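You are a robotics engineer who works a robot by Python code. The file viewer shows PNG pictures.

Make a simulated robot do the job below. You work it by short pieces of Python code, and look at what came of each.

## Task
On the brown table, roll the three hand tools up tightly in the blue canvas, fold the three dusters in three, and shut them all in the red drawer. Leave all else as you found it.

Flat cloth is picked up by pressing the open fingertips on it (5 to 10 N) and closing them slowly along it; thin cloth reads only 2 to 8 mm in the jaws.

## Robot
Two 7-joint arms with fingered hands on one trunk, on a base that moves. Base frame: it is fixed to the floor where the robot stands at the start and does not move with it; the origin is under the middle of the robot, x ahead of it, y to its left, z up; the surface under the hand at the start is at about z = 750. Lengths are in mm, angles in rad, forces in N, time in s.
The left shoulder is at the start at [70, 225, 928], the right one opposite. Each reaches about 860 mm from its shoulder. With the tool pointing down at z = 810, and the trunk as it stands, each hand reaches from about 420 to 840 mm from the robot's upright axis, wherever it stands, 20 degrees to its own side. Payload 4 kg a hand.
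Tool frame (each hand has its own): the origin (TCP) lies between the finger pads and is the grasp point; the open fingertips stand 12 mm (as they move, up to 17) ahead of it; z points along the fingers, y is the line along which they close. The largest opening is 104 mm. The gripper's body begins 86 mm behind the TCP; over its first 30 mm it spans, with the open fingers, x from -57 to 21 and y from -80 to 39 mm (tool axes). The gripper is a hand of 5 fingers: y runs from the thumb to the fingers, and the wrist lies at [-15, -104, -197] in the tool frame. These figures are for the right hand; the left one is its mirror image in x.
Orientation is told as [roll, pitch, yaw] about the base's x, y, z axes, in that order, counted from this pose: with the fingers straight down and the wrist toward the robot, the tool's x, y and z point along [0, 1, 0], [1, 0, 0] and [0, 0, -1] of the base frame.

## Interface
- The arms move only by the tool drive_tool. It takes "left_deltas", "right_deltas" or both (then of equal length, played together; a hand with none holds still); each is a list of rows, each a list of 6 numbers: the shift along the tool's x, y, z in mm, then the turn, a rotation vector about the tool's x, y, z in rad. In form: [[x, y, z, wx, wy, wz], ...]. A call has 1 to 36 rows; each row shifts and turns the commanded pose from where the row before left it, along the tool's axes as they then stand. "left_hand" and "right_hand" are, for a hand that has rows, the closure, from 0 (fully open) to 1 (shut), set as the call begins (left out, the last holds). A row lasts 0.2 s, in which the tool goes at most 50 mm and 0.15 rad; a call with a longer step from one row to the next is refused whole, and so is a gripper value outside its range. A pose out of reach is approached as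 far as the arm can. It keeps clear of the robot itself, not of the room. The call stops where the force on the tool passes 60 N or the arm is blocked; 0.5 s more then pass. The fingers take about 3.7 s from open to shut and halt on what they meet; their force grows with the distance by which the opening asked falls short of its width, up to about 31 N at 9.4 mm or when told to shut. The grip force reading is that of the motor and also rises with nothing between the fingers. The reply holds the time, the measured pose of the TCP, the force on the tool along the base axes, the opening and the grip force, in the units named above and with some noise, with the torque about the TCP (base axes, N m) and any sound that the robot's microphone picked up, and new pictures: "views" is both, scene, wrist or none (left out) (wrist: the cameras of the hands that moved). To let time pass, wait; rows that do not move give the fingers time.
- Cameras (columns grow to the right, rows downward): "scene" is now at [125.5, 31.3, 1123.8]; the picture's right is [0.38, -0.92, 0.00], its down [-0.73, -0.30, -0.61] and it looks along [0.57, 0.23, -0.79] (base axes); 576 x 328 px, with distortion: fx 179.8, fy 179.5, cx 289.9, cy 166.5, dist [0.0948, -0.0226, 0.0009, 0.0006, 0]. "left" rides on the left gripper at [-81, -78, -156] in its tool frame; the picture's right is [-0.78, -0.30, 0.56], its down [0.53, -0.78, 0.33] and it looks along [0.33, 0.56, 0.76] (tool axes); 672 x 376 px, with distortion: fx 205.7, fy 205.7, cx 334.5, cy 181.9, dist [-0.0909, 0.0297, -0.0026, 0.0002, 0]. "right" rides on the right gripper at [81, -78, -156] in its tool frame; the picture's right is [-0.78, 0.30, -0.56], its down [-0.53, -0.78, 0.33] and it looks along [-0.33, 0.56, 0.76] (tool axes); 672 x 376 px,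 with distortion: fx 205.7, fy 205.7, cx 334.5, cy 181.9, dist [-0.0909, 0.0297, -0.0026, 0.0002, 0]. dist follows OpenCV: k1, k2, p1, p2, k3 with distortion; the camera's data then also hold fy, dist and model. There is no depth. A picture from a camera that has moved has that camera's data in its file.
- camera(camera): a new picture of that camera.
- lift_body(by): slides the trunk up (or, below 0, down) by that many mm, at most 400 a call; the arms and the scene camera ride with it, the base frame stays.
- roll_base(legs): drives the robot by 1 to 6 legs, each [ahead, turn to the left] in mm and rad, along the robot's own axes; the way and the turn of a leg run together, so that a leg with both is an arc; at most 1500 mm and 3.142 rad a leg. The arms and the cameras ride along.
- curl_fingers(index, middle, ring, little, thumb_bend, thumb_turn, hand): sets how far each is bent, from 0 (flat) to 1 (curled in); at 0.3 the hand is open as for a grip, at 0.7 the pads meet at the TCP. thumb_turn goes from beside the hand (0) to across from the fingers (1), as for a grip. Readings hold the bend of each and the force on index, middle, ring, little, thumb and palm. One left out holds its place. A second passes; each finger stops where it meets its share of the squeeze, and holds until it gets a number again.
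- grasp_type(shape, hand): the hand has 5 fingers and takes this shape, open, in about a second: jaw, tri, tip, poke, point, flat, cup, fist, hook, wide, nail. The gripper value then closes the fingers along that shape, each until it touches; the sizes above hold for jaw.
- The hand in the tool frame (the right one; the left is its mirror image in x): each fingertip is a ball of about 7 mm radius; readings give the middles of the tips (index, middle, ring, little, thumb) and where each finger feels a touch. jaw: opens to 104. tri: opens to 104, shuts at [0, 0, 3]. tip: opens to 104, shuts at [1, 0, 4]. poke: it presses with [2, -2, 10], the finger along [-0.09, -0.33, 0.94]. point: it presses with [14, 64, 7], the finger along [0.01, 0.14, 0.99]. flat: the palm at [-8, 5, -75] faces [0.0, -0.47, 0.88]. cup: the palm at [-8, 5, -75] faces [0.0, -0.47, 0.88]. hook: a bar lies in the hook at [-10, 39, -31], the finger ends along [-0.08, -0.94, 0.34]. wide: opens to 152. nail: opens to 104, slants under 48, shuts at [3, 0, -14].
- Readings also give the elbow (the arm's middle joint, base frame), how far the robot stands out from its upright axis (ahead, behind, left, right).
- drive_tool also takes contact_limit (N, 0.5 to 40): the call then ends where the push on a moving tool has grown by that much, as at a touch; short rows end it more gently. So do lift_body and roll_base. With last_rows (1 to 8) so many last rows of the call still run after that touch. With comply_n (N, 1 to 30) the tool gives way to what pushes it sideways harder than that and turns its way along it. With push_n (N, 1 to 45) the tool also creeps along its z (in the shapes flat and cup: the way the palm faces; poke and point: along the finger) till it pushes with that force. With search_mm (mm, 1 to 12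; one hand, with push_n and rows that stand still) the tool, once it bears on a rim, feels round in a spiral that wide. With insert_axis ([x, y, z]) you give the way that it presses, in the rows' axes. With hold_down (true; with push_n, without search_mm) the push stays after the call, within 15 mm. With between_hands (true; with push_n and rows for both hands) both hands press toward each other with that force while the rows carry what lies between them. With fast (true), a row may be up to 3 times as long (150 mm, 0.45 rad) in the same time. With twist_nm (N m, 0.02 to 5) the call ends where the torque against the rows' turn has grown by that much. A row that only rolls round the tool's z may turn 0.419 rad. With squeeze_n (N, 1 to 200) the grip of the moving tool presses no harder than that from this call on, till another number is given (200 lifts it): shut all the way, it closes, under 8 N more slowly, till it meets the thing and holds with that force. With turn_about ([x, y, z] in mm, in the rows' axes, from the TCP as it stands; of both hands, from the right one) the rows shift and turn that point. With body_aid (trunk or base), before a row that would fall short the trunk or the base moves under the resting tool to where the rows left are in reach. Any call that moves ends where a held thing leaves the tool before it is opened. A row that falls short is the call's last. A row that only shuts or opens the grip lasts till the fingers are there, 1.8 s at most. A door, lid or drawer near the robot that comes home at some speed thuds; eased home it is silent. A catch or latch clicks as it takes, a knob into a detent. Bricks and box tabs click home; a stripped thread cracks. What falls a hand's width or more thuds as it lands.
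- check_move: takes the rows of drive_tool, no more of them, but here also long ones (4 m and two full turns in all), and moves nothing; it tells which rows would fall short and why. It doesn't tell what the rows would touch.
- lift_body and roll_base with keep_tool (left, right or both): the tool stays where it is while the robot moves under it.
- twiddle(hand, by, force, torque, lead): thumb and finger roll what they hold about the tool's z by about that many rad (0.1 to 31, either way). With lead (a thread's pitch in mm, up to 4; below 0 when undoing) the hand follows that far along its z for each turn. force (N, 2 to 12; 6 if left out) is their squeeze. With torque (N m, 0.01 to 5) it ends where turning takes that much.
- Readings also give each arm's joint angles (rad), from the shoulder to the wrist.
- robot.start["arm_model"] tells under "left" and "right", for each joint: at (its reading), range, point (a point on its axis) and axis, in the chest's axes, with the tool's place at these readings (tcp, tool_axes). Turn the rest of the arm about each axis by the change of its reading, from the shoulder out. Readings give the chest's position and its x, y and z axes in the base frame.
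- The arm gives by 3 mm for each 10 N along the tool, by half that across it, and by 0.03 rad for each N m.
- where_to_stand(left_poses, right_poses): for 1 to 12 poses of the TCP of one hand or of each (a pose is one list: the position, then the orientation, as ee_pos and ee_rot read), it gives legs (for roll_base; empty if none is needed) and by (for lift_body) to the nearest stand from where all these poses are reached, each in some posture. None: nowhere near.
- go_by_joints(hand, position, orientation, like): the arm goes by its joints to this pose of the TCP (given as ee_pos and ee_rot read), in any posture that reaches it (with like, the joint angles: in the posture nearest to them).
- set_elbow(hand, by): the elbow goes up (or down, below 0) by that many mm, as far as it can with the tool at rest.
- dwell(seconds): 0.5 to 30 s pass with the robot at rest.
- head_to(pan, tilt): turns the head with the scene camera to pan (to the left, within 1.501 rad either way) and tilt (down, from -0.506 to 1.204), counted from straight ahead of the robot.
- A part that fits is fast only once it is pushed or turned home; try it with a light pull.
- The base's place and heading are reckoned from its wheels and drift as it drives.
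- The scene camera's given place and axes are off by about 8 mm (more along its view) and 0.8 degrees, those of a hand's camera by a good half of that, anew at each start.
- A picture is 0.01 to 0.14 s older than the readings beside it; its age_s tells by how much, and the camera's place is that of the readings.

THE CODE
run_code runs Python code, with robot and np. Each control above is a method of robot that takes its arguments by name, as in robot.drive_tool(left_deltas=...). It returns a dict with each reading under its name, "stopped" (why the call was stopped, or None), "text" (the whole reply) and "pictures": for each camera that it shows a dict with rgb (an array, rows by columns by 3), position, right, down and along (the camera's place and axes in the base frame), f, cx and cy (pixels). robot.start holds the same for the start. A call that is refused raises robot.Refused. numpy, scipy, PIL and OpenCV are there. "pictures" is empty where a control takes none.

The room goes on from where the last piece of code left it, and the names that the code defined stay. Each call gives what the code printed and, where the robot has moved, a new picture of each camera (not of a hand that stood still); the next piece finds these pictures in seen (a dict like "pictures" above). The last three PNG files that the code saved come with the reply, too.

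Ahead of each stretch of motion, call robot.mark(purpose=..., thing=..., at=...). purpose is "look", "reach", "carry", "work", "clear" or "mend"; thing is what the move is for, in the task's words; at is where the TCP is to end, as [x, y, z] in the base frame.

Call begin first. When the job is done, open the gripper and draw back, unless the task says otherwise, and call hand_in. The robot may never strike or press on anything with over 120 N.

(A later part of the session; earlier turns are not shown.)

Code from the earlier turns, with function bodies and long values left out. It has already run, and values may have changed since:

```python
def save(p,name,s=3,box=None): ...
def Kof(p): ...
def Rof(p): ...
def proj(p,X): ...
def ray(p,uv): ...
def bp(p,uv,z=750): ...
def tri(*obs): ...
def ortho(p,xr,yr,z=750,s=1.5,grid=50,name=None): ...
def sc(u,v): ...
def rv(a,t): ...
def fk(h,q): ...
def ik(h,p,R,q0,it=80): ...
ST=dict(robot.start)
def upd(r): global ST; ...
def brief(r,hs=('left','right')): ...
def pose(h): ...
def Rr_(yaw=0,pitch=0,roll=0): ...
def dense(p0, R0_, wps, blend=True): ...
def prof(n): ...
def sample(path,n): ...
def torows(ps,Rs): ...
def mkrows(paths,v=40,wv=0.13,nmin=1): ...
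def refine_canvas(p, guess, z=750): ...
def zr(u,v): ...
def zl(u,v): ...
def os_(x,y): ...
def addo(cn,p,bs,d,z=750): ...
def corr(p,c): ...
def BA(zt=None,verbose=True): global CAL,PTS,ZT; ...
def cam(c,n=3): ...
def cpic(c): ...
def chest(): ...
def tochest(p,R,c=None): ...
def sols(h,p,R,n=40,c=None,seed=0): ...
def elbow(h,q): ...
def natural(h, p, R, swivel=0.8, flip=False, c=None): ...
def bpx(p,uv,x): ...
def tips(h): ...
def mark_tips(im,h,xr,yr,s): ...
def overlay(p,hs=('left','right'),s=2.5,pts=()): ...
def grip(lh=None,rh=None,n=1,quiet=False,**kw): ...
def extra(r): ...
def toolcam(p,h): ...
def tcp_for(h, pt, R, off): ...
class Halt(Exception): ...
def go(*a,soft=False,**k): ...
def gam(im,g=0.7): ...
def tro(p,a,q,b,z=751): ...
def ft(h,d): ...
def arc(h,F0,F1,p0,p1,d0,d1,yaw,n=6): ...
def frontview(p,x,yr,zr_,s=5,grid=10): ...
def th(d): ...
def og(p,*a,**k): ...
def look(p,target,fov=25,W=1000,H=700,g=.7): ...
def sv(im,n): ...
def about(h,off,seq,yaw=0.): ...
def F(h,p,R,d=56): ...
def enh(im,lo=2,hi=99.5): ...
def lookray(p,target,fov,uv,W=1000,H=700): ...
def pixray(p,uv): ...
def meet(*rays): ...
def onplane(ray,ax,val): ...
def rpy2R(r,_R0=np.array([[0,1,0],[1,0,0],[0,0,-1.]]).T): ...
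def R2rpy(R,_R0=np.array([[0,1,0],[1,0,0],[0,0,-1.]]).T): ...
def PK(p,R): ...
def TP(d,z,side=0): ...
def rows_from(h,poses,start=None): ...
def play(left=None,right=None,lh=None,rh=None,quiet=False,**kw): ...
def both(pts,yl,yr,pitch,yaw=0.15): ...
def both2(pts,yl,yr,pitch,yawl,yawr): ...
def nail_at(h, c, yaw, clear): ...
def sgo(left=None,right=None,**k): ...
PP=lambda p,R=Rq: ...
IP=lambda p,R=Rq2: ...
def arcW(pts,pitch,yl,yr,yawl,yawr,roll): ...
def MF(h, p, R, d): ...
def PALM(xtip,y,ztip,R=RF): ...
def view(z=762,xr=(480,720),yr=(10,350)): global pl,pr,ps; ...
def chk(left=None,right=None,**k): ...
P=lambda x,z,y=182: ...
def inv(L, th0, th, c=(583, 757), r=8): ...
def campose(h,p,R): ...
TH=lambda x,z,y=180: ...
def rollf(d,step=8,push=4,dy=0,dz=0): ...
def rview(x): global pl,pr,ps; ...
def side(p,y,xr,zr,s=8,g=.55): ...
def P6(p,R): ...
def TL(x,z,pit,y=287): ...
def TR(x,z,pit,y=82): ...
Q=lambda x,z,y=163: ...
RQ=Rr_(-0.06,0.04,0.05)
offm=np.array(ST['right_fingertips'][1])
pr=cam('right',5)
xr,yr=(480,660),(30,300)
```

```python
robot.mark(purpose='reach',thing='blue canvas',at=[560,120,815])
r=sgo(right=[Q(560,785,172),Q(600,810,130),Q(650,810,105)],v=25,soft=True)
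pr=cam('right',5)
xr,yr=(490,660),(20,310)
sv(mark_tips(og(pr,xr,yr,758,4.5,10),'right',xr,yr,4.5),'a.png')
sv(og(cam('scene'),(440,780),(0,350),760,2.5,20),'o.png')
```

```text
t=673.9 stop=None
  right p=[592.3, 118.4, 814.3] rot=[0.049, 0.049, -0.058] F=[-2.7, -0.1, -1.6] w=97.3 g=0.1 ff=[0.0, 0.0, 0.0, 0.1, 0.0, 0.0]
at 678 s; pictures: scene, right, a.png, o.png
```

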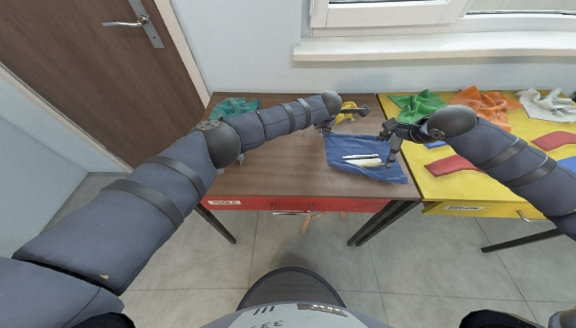

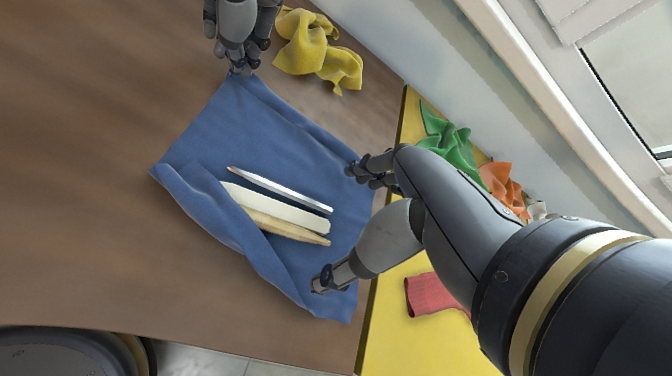

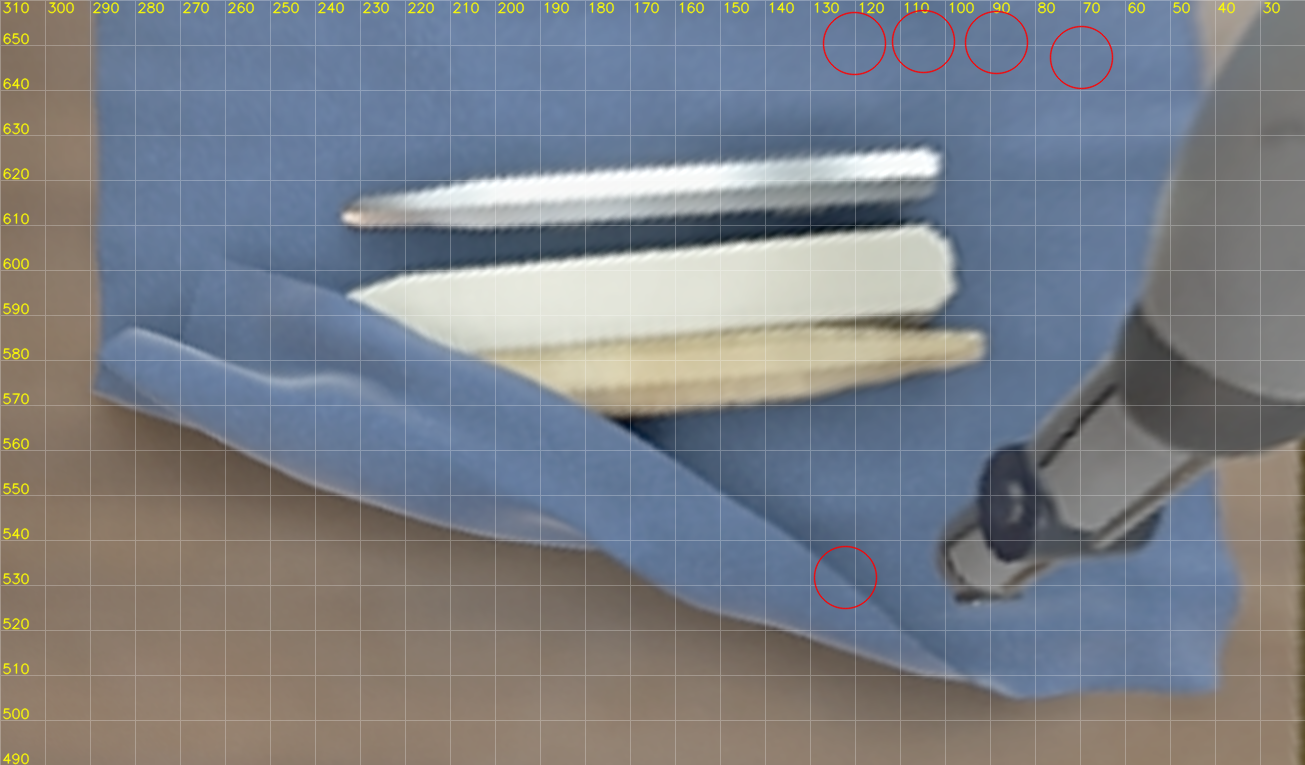

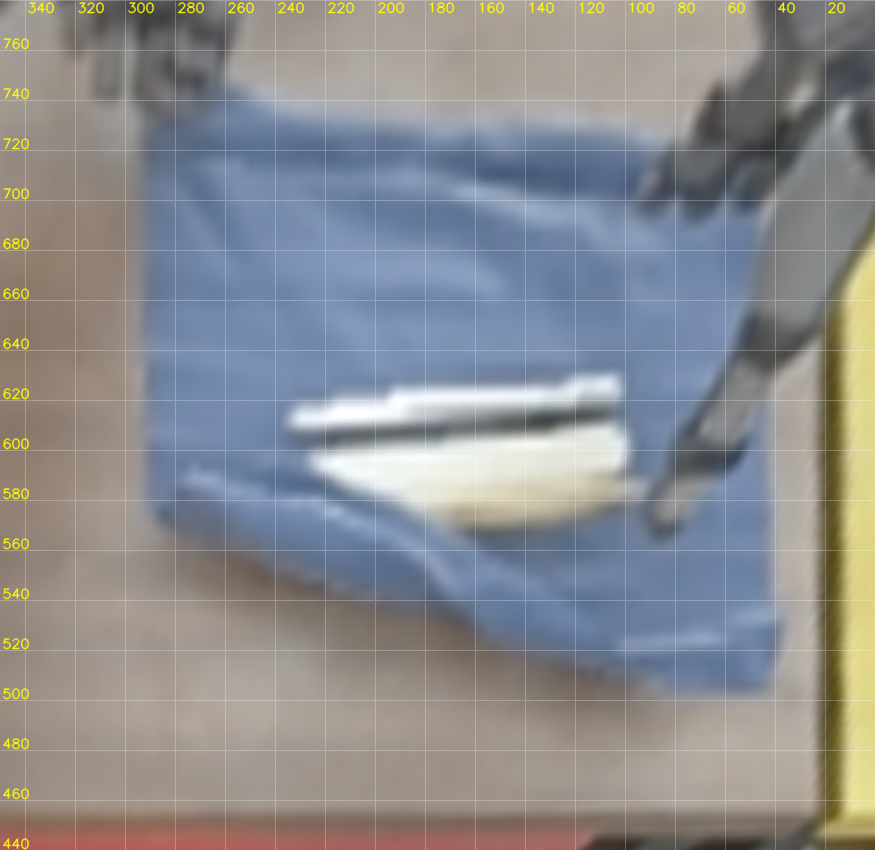

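```python
robot.mark(purpose='work',thing='bone folder',at=[520,172,772])
RQ=Rr_(0.06,0.04,0.05)
r=sgo(right=[Q(610,790,150),Q(596,775,160)],v=20,soft=True)
r=go(right=[Q(596,764,160)],v=2.5,contact_limit=5,soft=True)
print(tips('right').round(1)[:3],ST['right_touch'])
z0=tips('right')[1][2]
RQ=Rr_(0.0,0.04,0.05)
r=sgo(right=[Q(578,z0+0.3,160)],v=5,soft=True)
r=sgo(right=[Q(580,785,155),Q(600,810,120),Q(620,812,105)],v=25,soft=True)
pr=cam('right',5)
xr,yr=(490,660),(20,310)
sv(mark_tips(og(pr,xr,yr,758,4.5,10),'right',xr,yr,4.5),'a.png')
sv(og(cam('scene'),(440,780),(0,350),760,2.5,20),'o.png')
```

```text
t=680.4 stop=None
  right p=[536.1, 166.6, 781.6] rot=[0.049, 0.038, 0.056] F=[-0.7, -1.7, 0.5] w=97.3 g=0.1 ff=[0.1, 0.1, 0.1, 0.0, 0.0, 0.1]
t=682.1 stop=None
  right p=[537.4, 166.0, 772.6] rot=[0.045, 0.031, 0.054] F=[-2.1, -0.5, 2.9] w=97.3 g=0.0 ff=[0.0, 4.1, 0.1, 0.0, 0.1, 0.1]
   >> right_touch: [-, [-15.5, 60.3, 10.7], -, -, -]
[[595.  174.3 767.9]
 [596.6 158.9 766.4]
 [598.8 142.8 769.2]] [None, [-15.5, 60.3, 10.7], None, None, None]
t=684.3 stop=None
  right p=[520.6, 170.2, 773.2] rot=[0.056, 0.035, 0.011] F=[0.6, -2.5, 5.0] w=97.7 g=0.0 ff=[0.0, 5.1, 0.1, 0.1, 0.1, 0.0]
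   >> right_touch: [-, [-15.0, 63.3, 12.0], -, -, -]
t=686.4 stop=None
  right p=[559.7, 115.4, 815.0] rot=[0.052, 0.054, -0.003] F=[-1.5, 0.0, -0.5] w=97.0 g=0.0 ff=[0.0, 0.0, 0.0, 0.1, 0.0, 0.0]
at 690 s; pictures: scene, right, a.png, o.png
```

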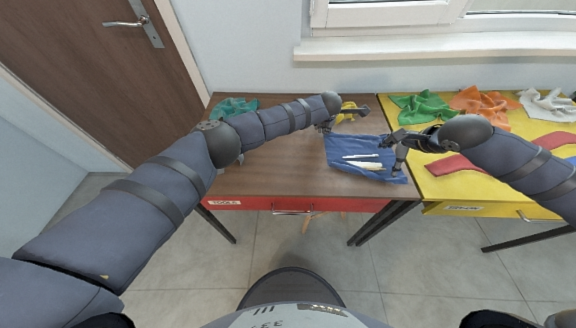

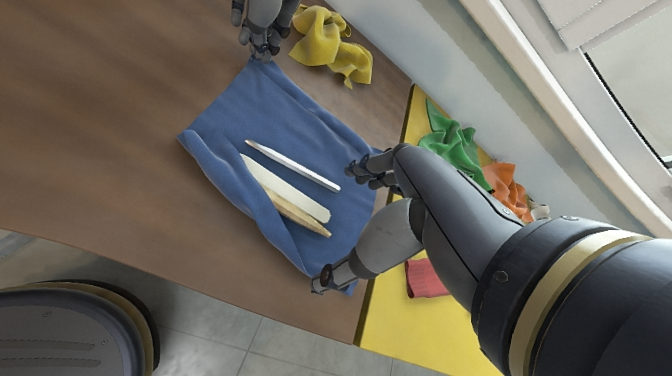

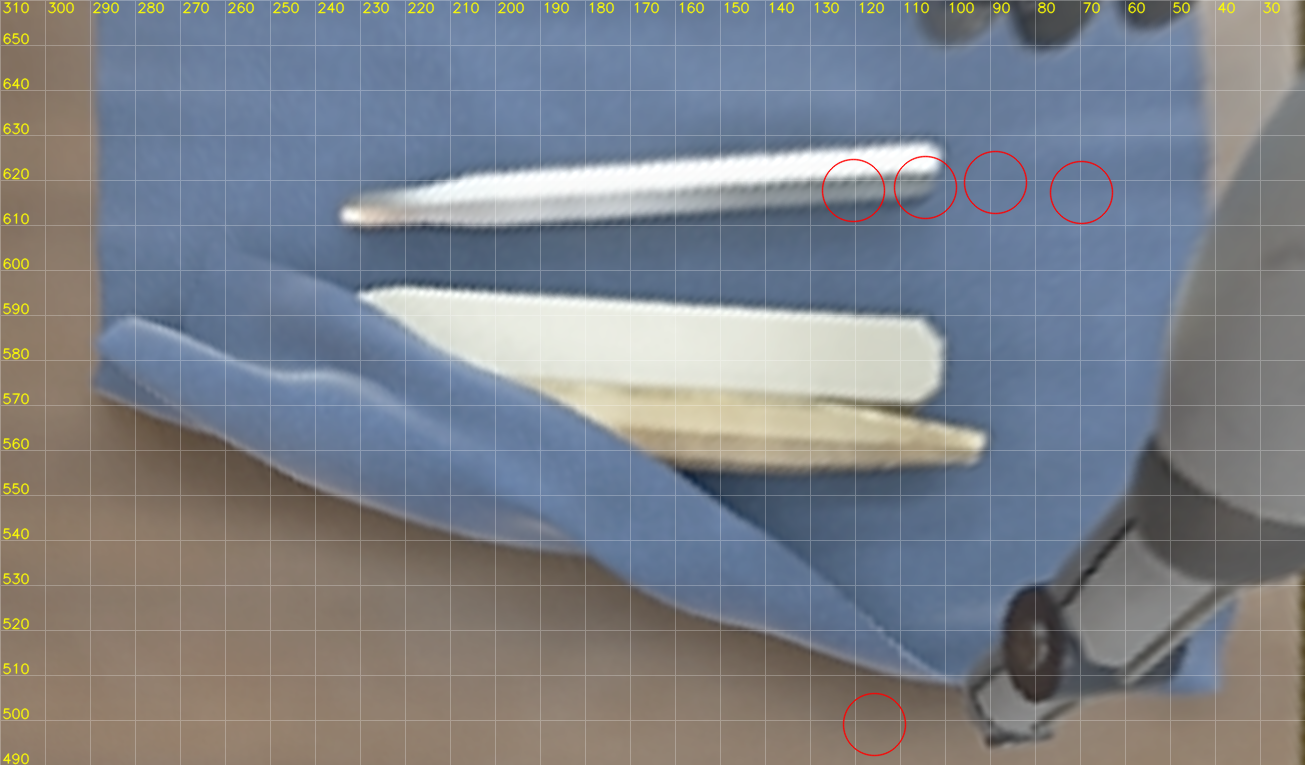

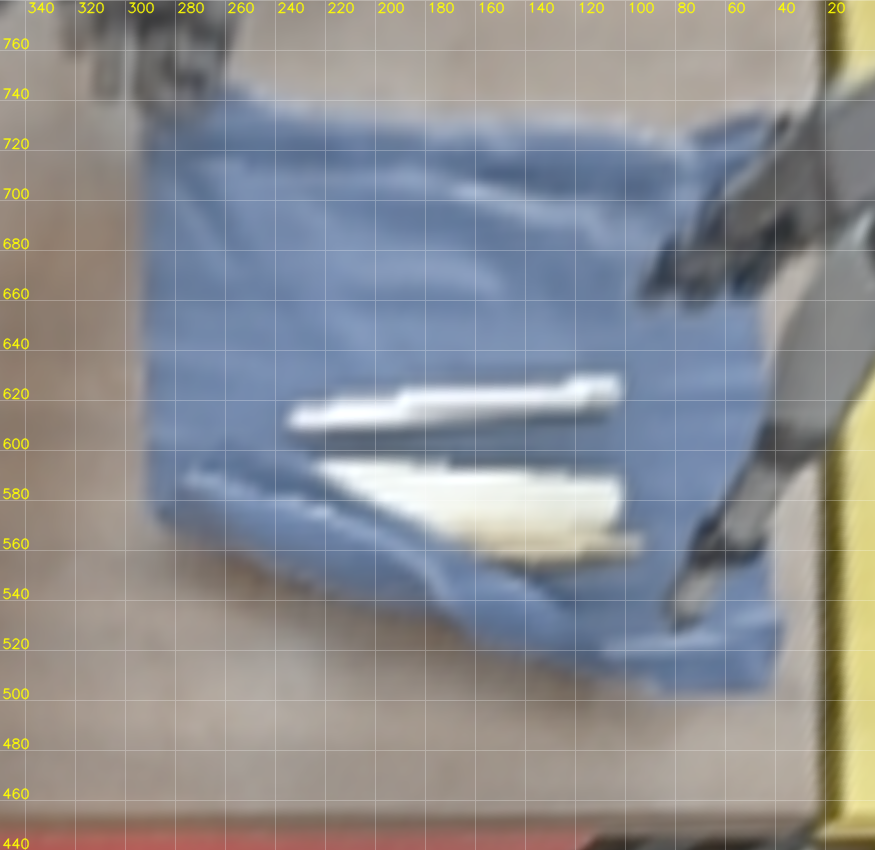

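```python
ps=cam('scene',6)
print(pr['position'],ps['position'])
sv(np.hstack([look(pr,(530,120,758),45,750,600),look(ps,(530,120,758),16,750,600)]),'l.png')
```

```text
[486.52131712 193.95441169 982.95168883] [ 192.64465234  420.8131173  1284.14237601]
at 694 s; pictures: l.png
```

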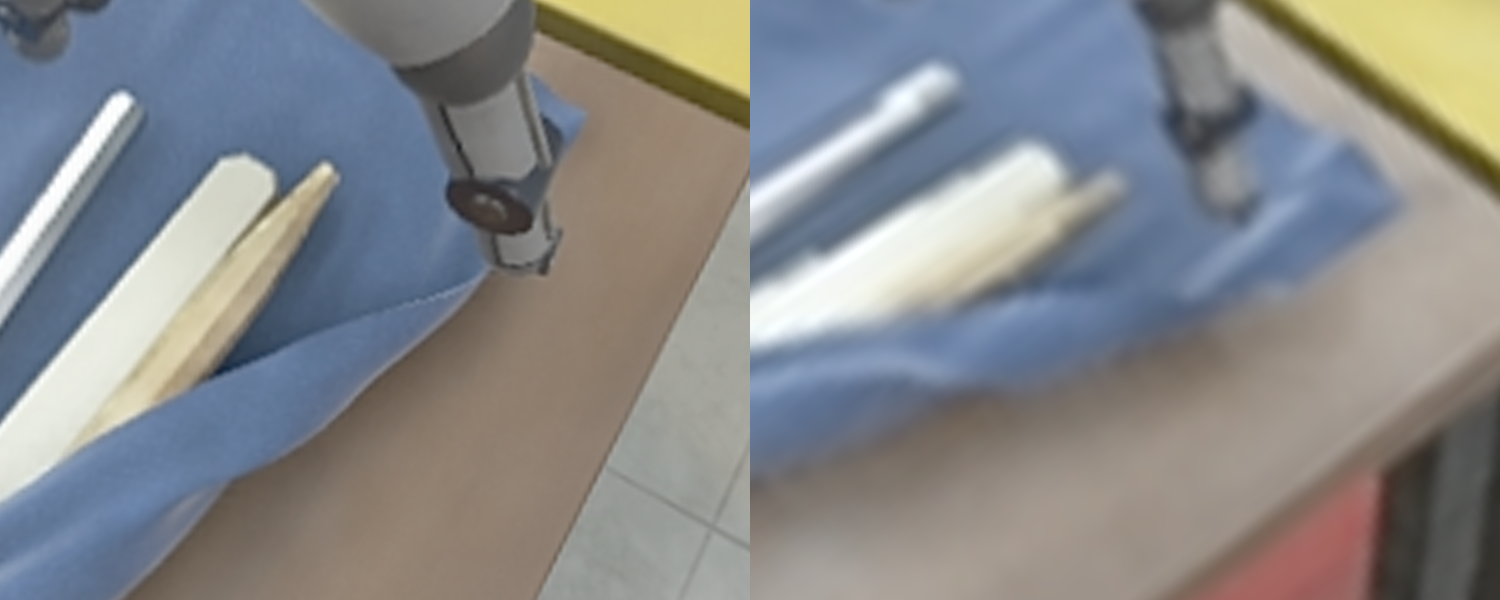

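```python
robot.mark(purpose='reach',thing='blue canvas',at=[524,104,762])
RE=Rr_(0.1,0,0.02)
r=sgo(right=[((530,105,805),RE),((515,104,785),RE)],v=8,nmin=14,rh=0.79)
print(tips('right').round(1))
pr=cam('right',5)
xr,yr=(470,600),(20,200)
sv(mark_tips(og(pr,xr,yr,760,6,10),'right',xr,yr,6),'a.png')
sv(look(pr,(520,110,760),45),'l.png');print(pr['position'])
```

```text
t=697.8 stop=None
  right p=[514.6, 103.6, 785.1] rot=[0.021, 0.002, 0.098] F=[-0.6, 0.3, 1.2] w=20.5 g=0.1 ff=[0.0, 0.0, 0.1, 0.1, 0.1, 0.0]
[[531.8 111.5 781.4]
 [533.8  94.3 780.9]
 [534.8  78.6 784.8]
 [540.2  62.2 796.5]
 [495.7 102.5 781.8]]
[425.35210063 178.2053542  946.54954625]
at 698 s; pictures: scene, right, a.png, l.png
```

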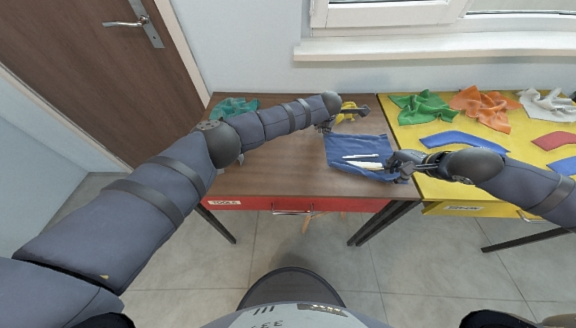

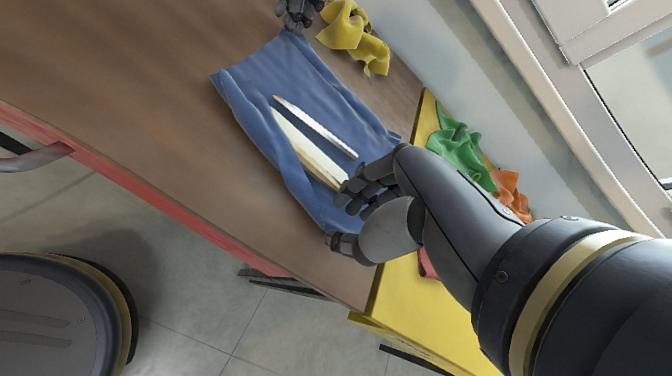

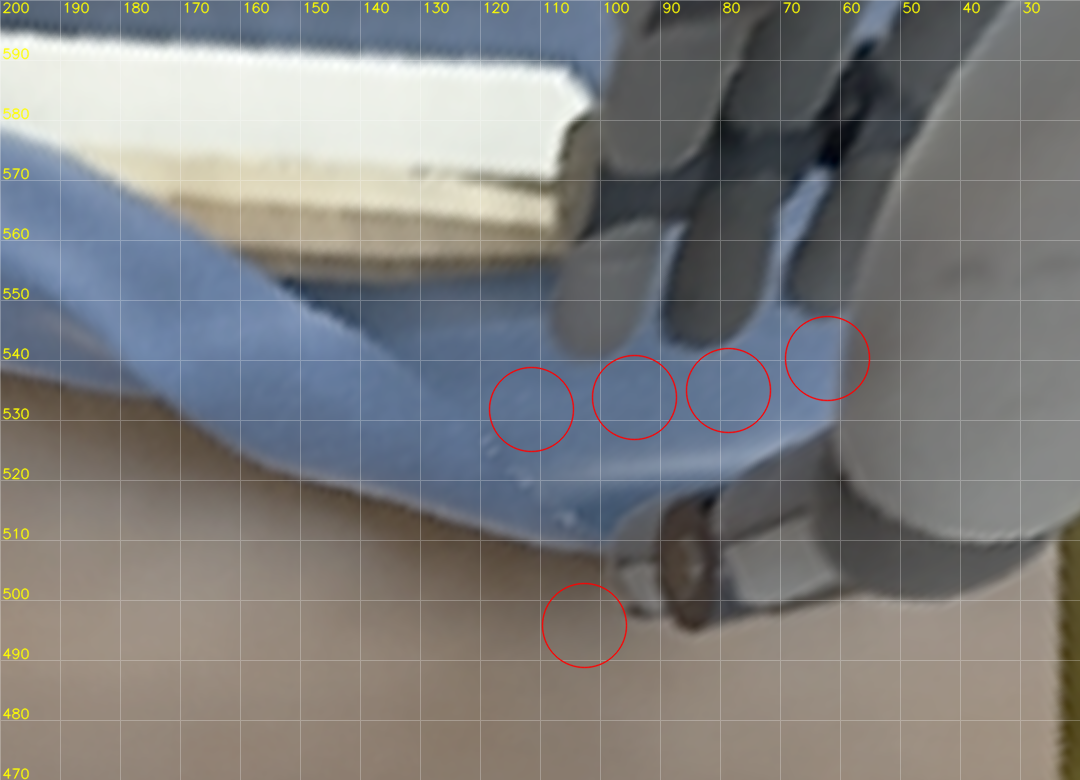

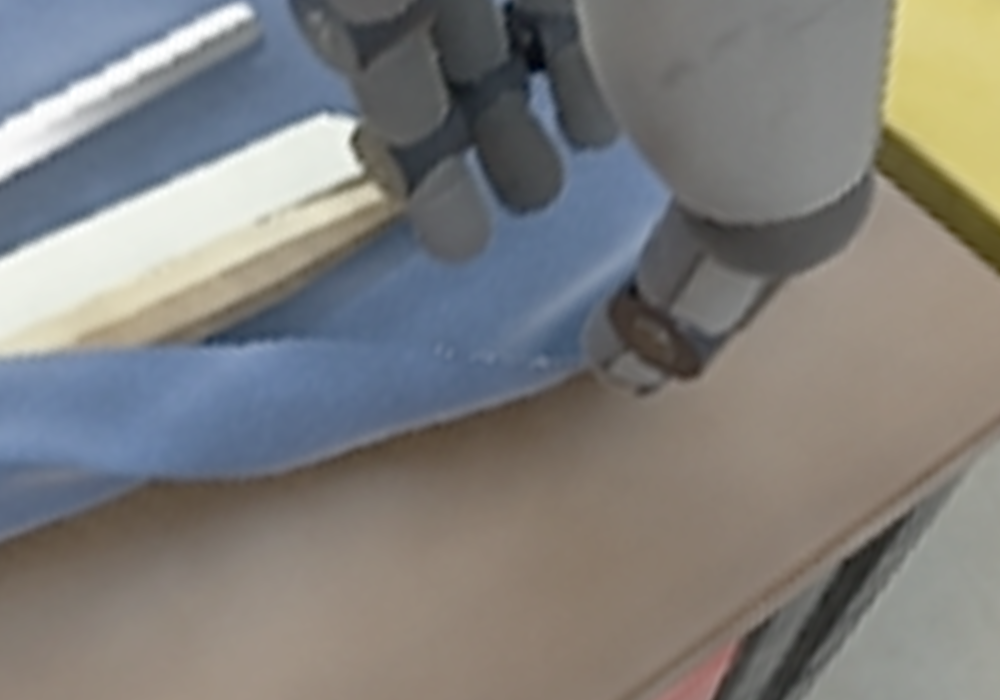

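```python
r=sgo(right=[((518,109,772),RE),((517,109,762.5),RE)],v=7)
r=play(right=[((517+k*2.7,109.3,762.5),RE) for k in (1,2,3,4)]+[((527.8,109.3,762.5),RE)]*3,rh=1.0,squeeze_n=14)
print(tips('right').round(1))
robot.mark(purpose='work',thing='blue canvas',at=[582,110,779])
r=sgo(right=[((531,109,775),Rr_(0.08,0.08,0.02)),((546,109,789),Rr_(0.06,0.2,0.02))],v=8,soft=True)
pr=cam('right',5)
xr,yr=(490,660),(20,310)
sv(mark_tips(og(pr,xr,yr,762,4.5,10),'right',xr,yr,4.5),'a.png')
sv(og(cam('scene'),(440,780),(0,350),760,2.5,20),'o.png')
```

```text
t=699.3 stop=None
  right p=[517.0, 109.4, 763.1] rot=[0.021, 0.002, 0.098] F=[-0.4, -2.1, -1.7] w=20.5 g=0.0 ff=[0.0, 0.0, 0.1, 0.0, 0.1, 0.0]
t=700.8 stop=None
  right p=[528.1, 109.8, 762.7] rot=[0.016, -0.003, 0.105] F=[-1.3, -0.4, 0.8] w=0.0 g=13.5 ff=[0.0, 0.1, 0.0, 0.0, 0.0, 0.0]
   >> left_mean force: [-0.32, -0.46, -1.15]
   >> right_mean force: [-0.97, -0.07, 0.9]
[[531.8 118.8 758.2]
 [531.2  98.9 758.3]
 [530.7  83.3 762.2]
 [534.2  67.4 774.3]
 [522.1 108.8 758.8]]
t=702.8 stop=None
  right p=[545.9, 108.1, 788.1] rot=[0.021, 0.197, 0.058] F=[-1.2, -0.8, -0.8] w=0.0 g=13.8 ff=[0.0, 0.0, 0.0, 0.0, 0.1, 0.0]
at 703 s; pictures: scene, right, a.png, o.png
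```

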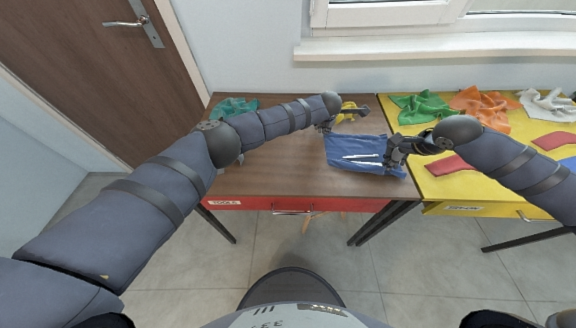

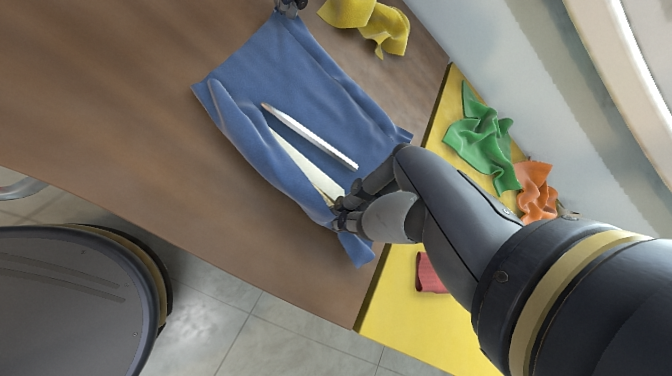

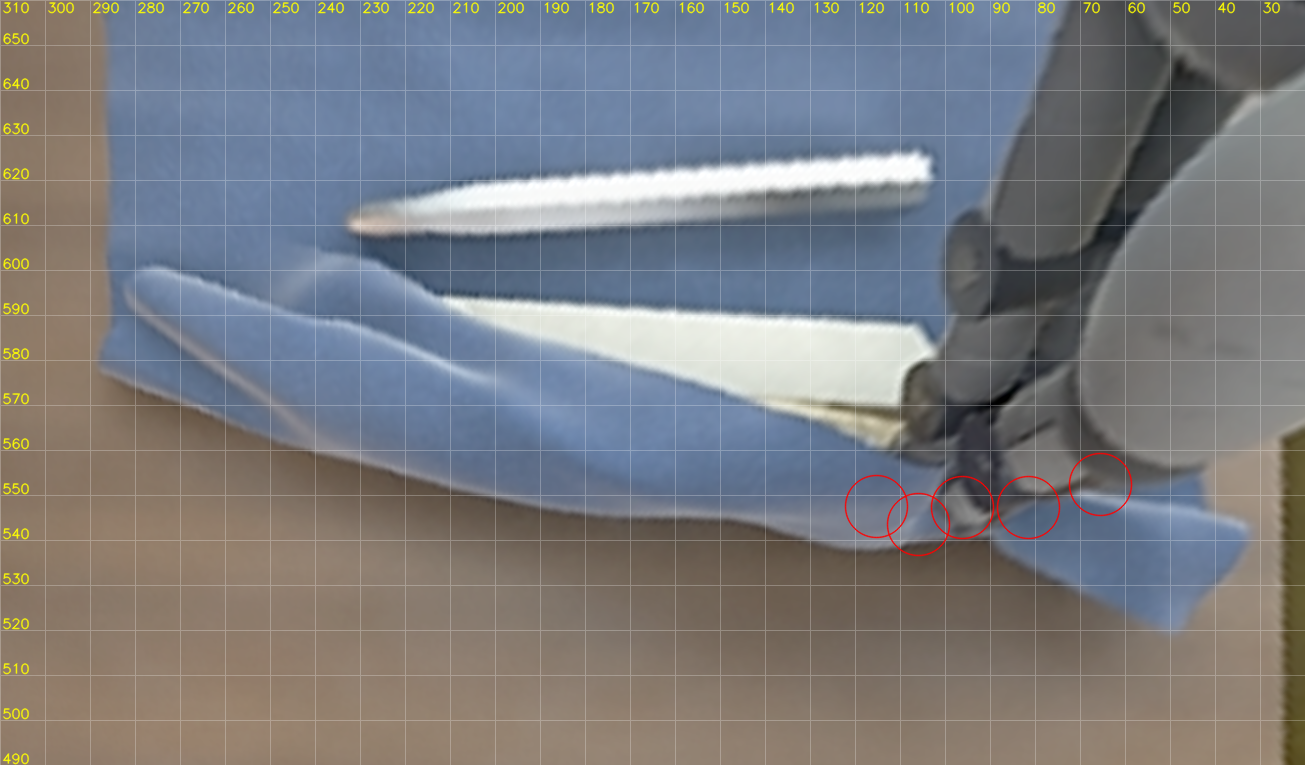

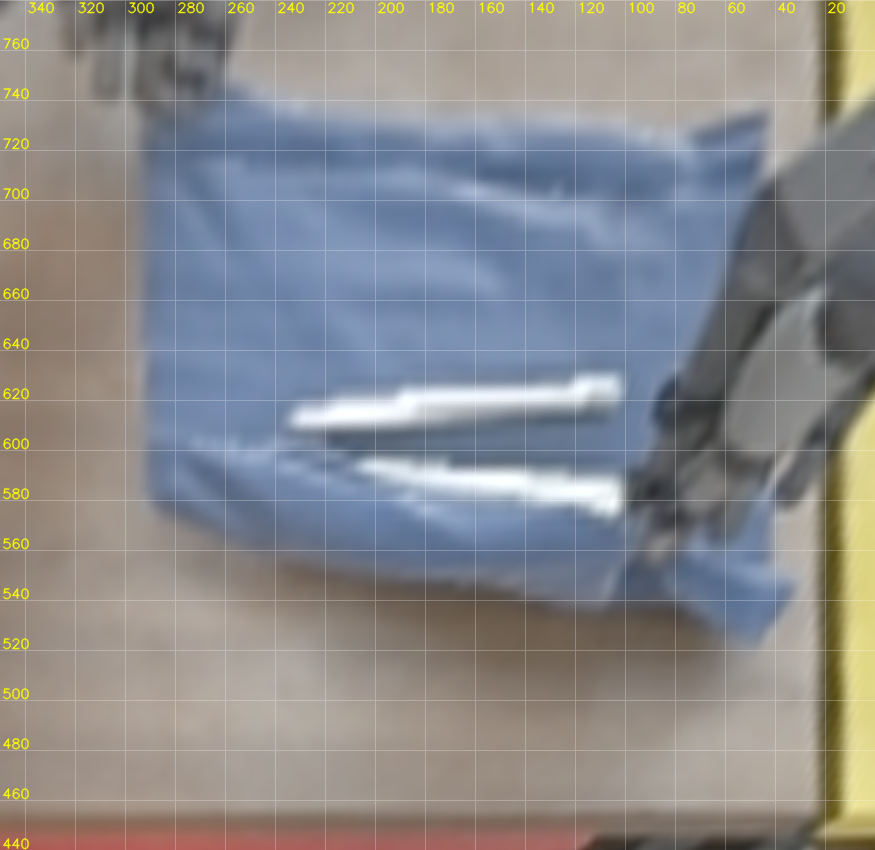

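```python
r=sgo(right=[((566,111,789),Rr_(0.03,0.35,0.02)),((586,112,779),Rr_(0.0,0.5,0.02))],v=8,soft=True)
print(tips('right').round(1))
pr=cam('right',5)
xr,yr=(490,660),(20,310)
sv(mark_tips(og(pr,xr,yr,762,4.5,10),'right',xr,yr,4.5),'a.png')
sv(og(cam('scene'),(440,780),(0,350),760,2.5,20),'o.png')
```

```text
t=704.7 stop=None
  right p=[585.6, 112.5, 779.0] rot=[0.017, 0.504, -0.002] F=[-1.3, 0.1, -0.7] w=0.0 g=14.2 ff=[0.1, 0.0, 0.0, 0.0, 0.0, 0.0]
[[586.5 119.7 773.2]
 [584.8 100.5 774.7]
 [585.1  85.9 778.6]
 [592.6  69.7 788.3]
 [582.1 110.5 776.6]]
at 708 s; pictures: scene, right, a.png, o.png
```

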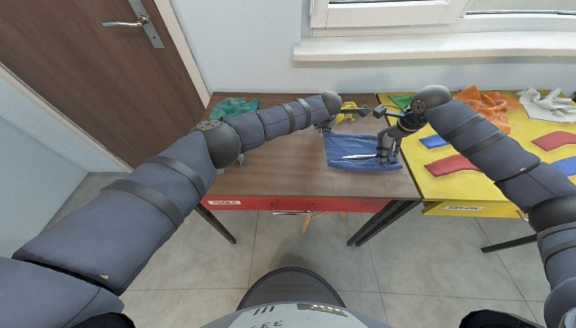

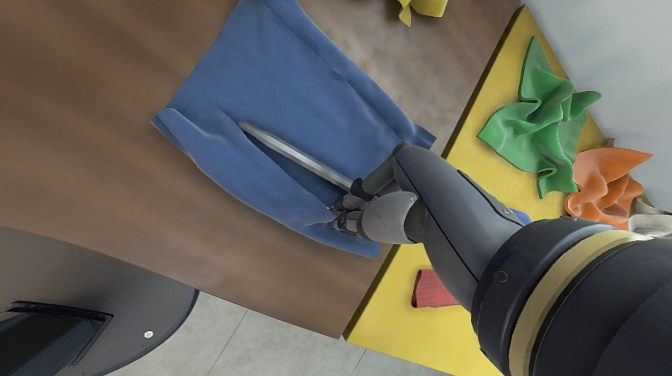

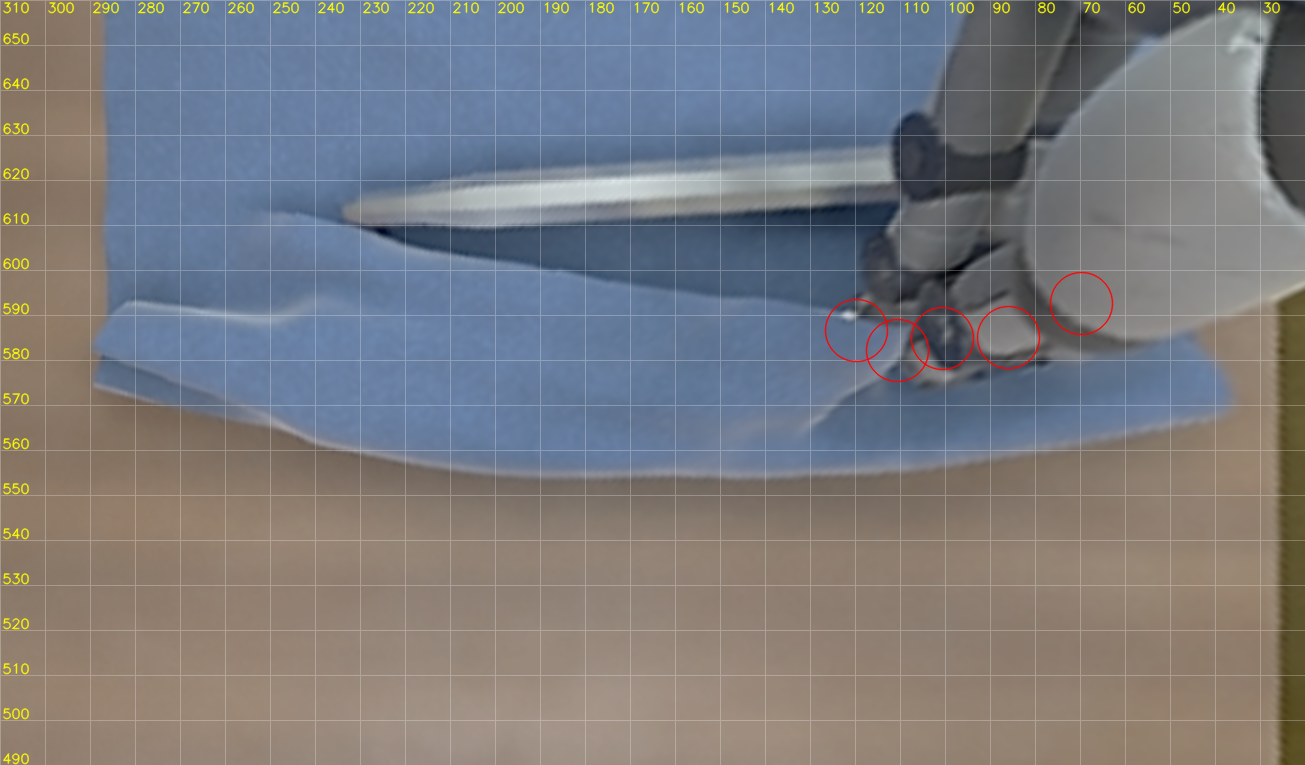

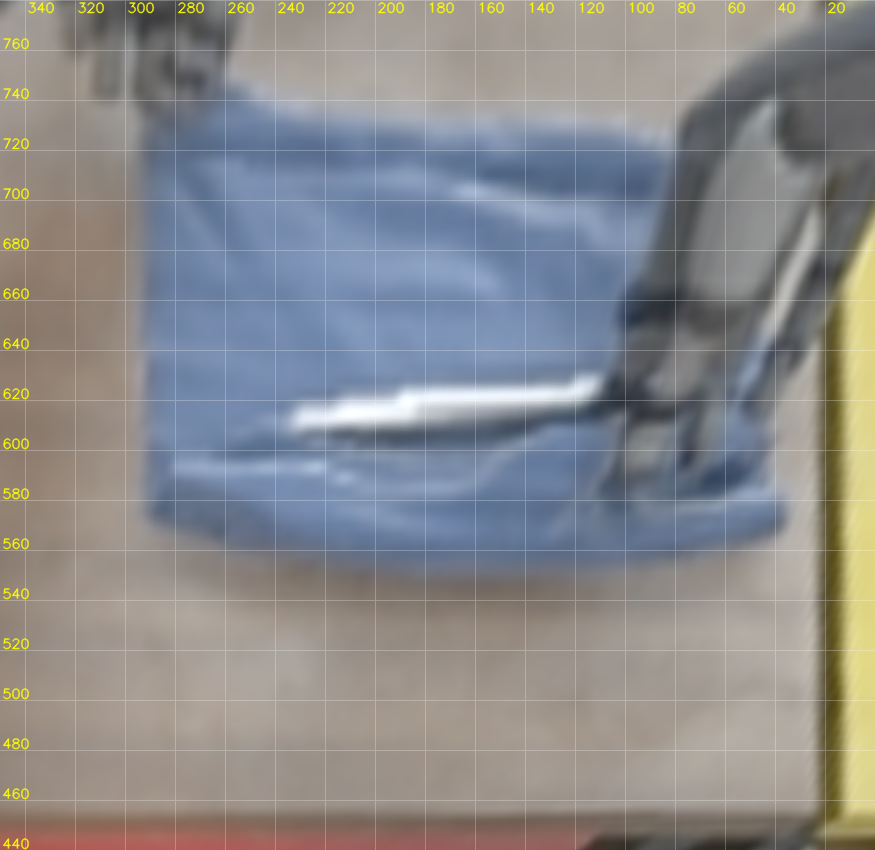

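```python
robot.mark(purpose='clear',thing='blue canvas',at=[615,160,805])
r=sgo(right=[((590,110,778),Rr_(0,0.55,0.02))],v=3,nmin=3,rh=0.85,squeeze_n=200,soft=True)
r=sgo(right=[((597,104,782),Rr_(0,0.55,0.02)),((612,110,805),Rr_(0,0.35,0.02)),((620,160,815),Rr_(0.08,0,0))],v=15,soft=True)
pr=cam('right',5)
xr,yr=(510,680),(20,310)
sv(mark_tips(og(pr,xr,yr,760,4.5,10),'right',xr,yr,4.5),'a.png')
sv(og(cam('scene'),(440,780),(0,350),760,2.5,20),'o.png')
```

```text
t=708.7 stop=None
  right p=[590.5, 109.3, 778.2] rot=[0.019, 0.55, -0.002] F=[-1.9, -0.1, -0.5] w=17.1 g=0.1 ff=[0.1, 0.0, 0.0, 0.1, 0.0, 0.0]
t=710.6 stop=None
  right p=[619.1, 161.3, 815.2] rot=[0.0, 0.0, 0.086] F=[-2.0, -0.8, -0.8] w=16.1 g=0.0 ff=[0.0, 0.1, 0.1, 0.1, 0.1, 0.0]
at 711 s; pictures: scene, right, a.png, o.png
```

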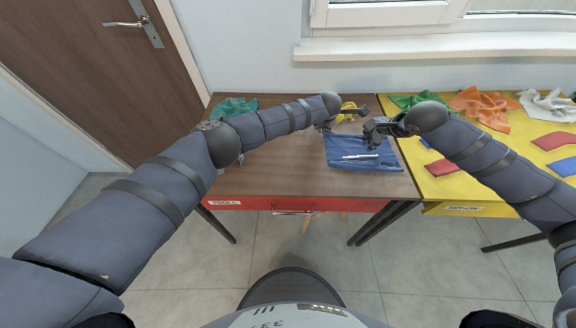

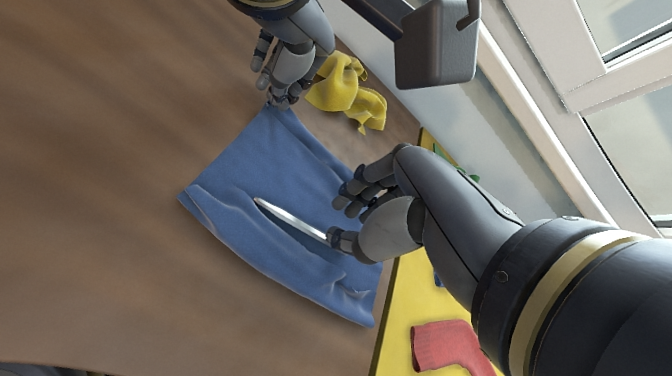

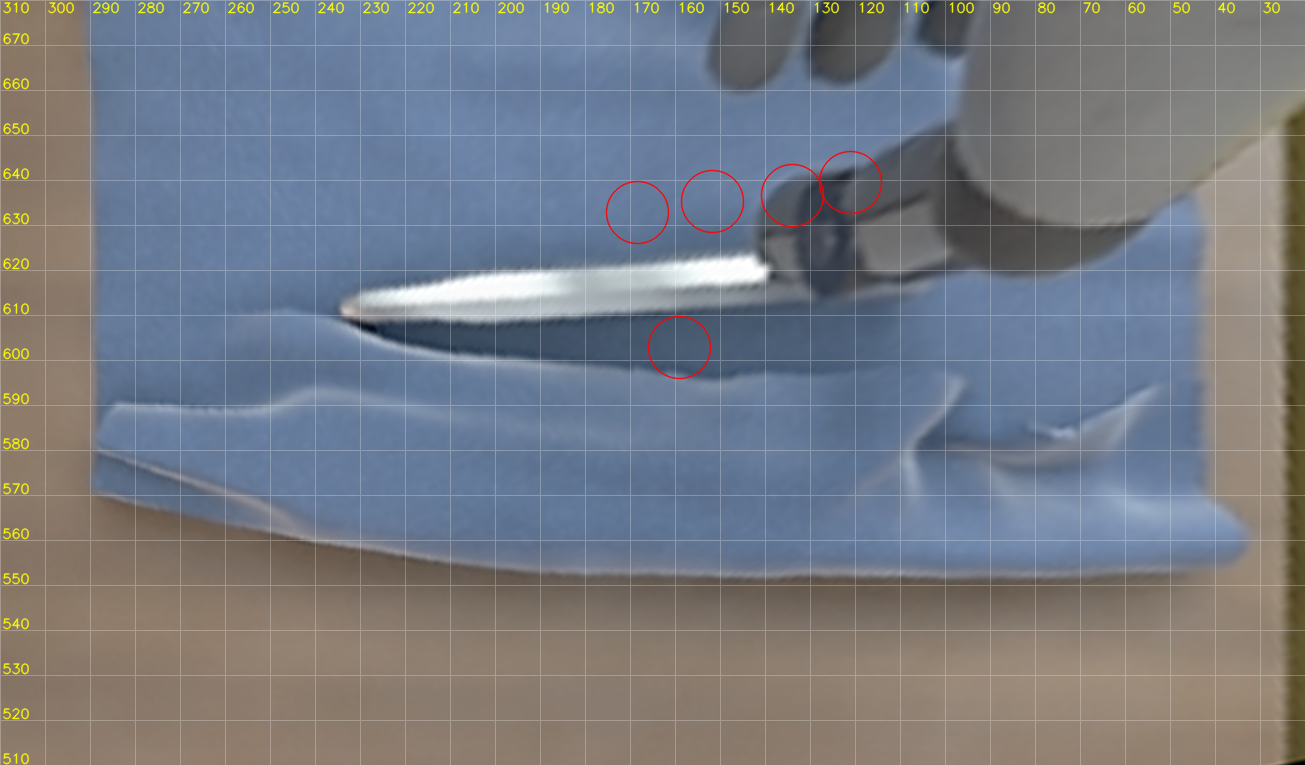

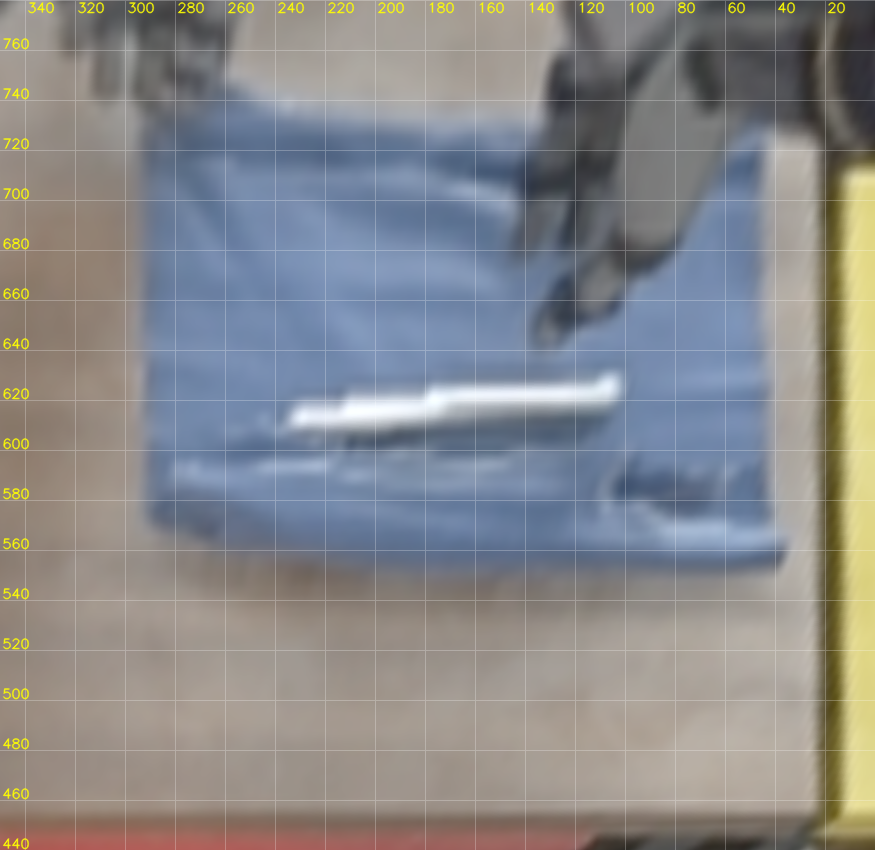

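```python
robot.mark(purpose='reach',thing='steel punch',at=[618,160,744])
r=upd(robot.grasp_type(shape='nail',hand='right'))
RN=Rr_(0.07,0,0)
r=sgo(right=[((618.5,160,775),RN)],v=3,nmin=15,rh=0.825)
print(ST['right_fingertips'],ST['right_gripper_width']);print(tips('right').round(1))
pr=cam('right',5)
xr,yr=(560,660),(90,250)
sv(mark_tips(og(pr,xr,yr,758,7,10),'right',xr,yr,7),'a.png')
```

```text
t=714.9 stop=None
  right p=[619.6, 159.5, 774.5] rot=[0.0, -0.004, 0.07] F=[1.7, -0.6, -0.5] w=17.4 g=0.1 ff=[0.0, 0.0, 0.0, 0.1, 0.0, 0.0]
[[3.1, 15.6, -14.1], [-9.1, -4.2, -46.7], [-25.4, -7.6, -54.9], [-35.5, -7.8, -61.8], [2.4, -16.8, -14.5]] 17.4
[[634.9 163.7 788.7]
 [615.9 150.1 821.2]
 [613.6 133.6 829.4]
 [614.1 123.5 836.3]
 [602.6 160.7 788.9]]
at 715 s; pictures: scene, right, a.png
```

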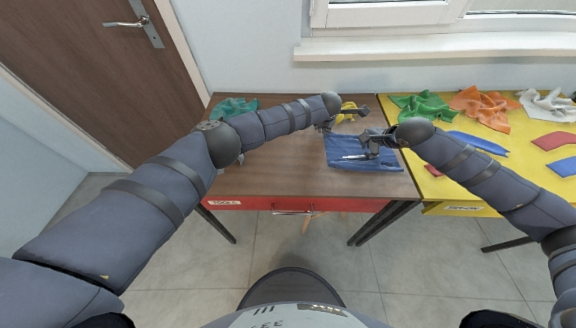

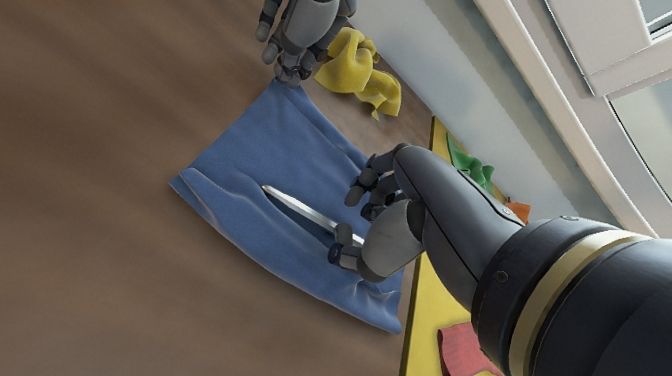

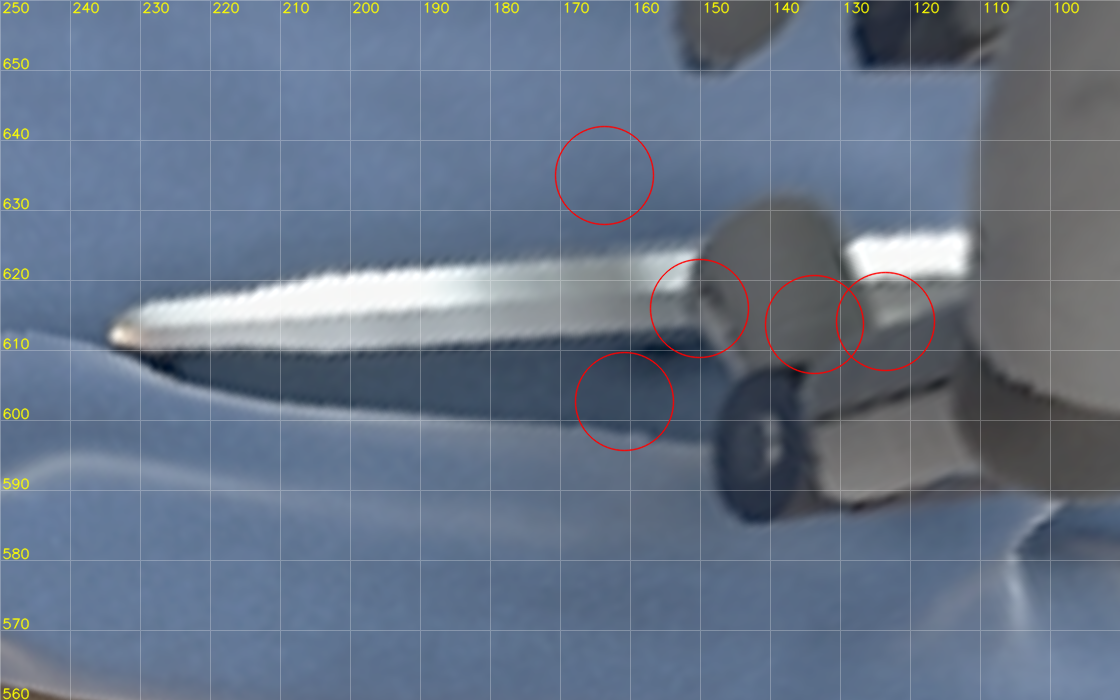

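```python
r=sgo(right=[((619.8,160,752),RN),((619.8,160,745),RN)],v=7,soft=True)
r=grip(rh=1.0,n=4,push_n=3,squeeze_n=12)
print(tips('right').round(1)[[0,4]])
robot.mark(purpose='carry',thing='steel punch',at=[582,163,755])
p0=pose('right')[0]
r=sgo(right=[((p0[0],p0[1],768),RN)],v=6,soft=True)
print(tips('right').round(1)[[0,4]])
pr=cam('right',5);ps=cam('scene')
xr,yr=(540,660),(60,290)
sv(mark_tips(og(pr,xr,yr,760,5.5,10),'right',xr,yr,5.5),'a.png')
sv(mark_tips(og(pr,xr,yr,781,5.5,10),'right',xr,yr,5.5),'b.png')
sv(look(ps,(600,165,770),25),'s.png')
```

```text
t=716.4 stop=None
  right p=[620.5, 160.6, 748.4] rot=[0.002, -0.004, 0.07] F=[-0.4, -1.6, 5.5] w=17.4 g=0.1 ff=[0.0, 0.0, 0.0, 0.0, 3.3, 0.1]
   >> right_touch: [-, -, -, -, [0.5, -29.7, -9.7]]
t=718.3 stop=None
  right p=[620.5, 160.5, 748.4] rot=[0.002, -0.004, 0.07] F=[-0.3, -1.0, 3.5] w=5.9 g=11.9 ff=[9.5, 0.0, 0.0, 0.1, 9.6, 0.0]
   >> left_mean force: [0.61, 0.33, -1.42]
   >> right_mean force: [-0.17, -0.74, 2.88]
   >> right_touch: [[1.0, 4.3, -7.8], -, -, -, [1.3, -7.5, -8.2]]
[[629.3 165.  761.5]
 [607.4 162.8 763.5]]
t=719.7 stop=None
  right p=[620.3, 159.6, 766.3] rot=[0.002, 0.007, 0.07] F=[-0.1, -1.1, -1.1] w=5.3 g=12.1 ff=[10.4, 0.0, 0.1, 0.0, 10.8, 0.1]
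   >> right_touch: [[0.3, 3.8, -6.7], -, -, -, [-0.5, -7.8, -6.3]]
[[629.2 164.1 779.3]
 [607.3 160.8 781.8]]
at 720 s; pictures: scene, right, a.png, b.png, s.png
```

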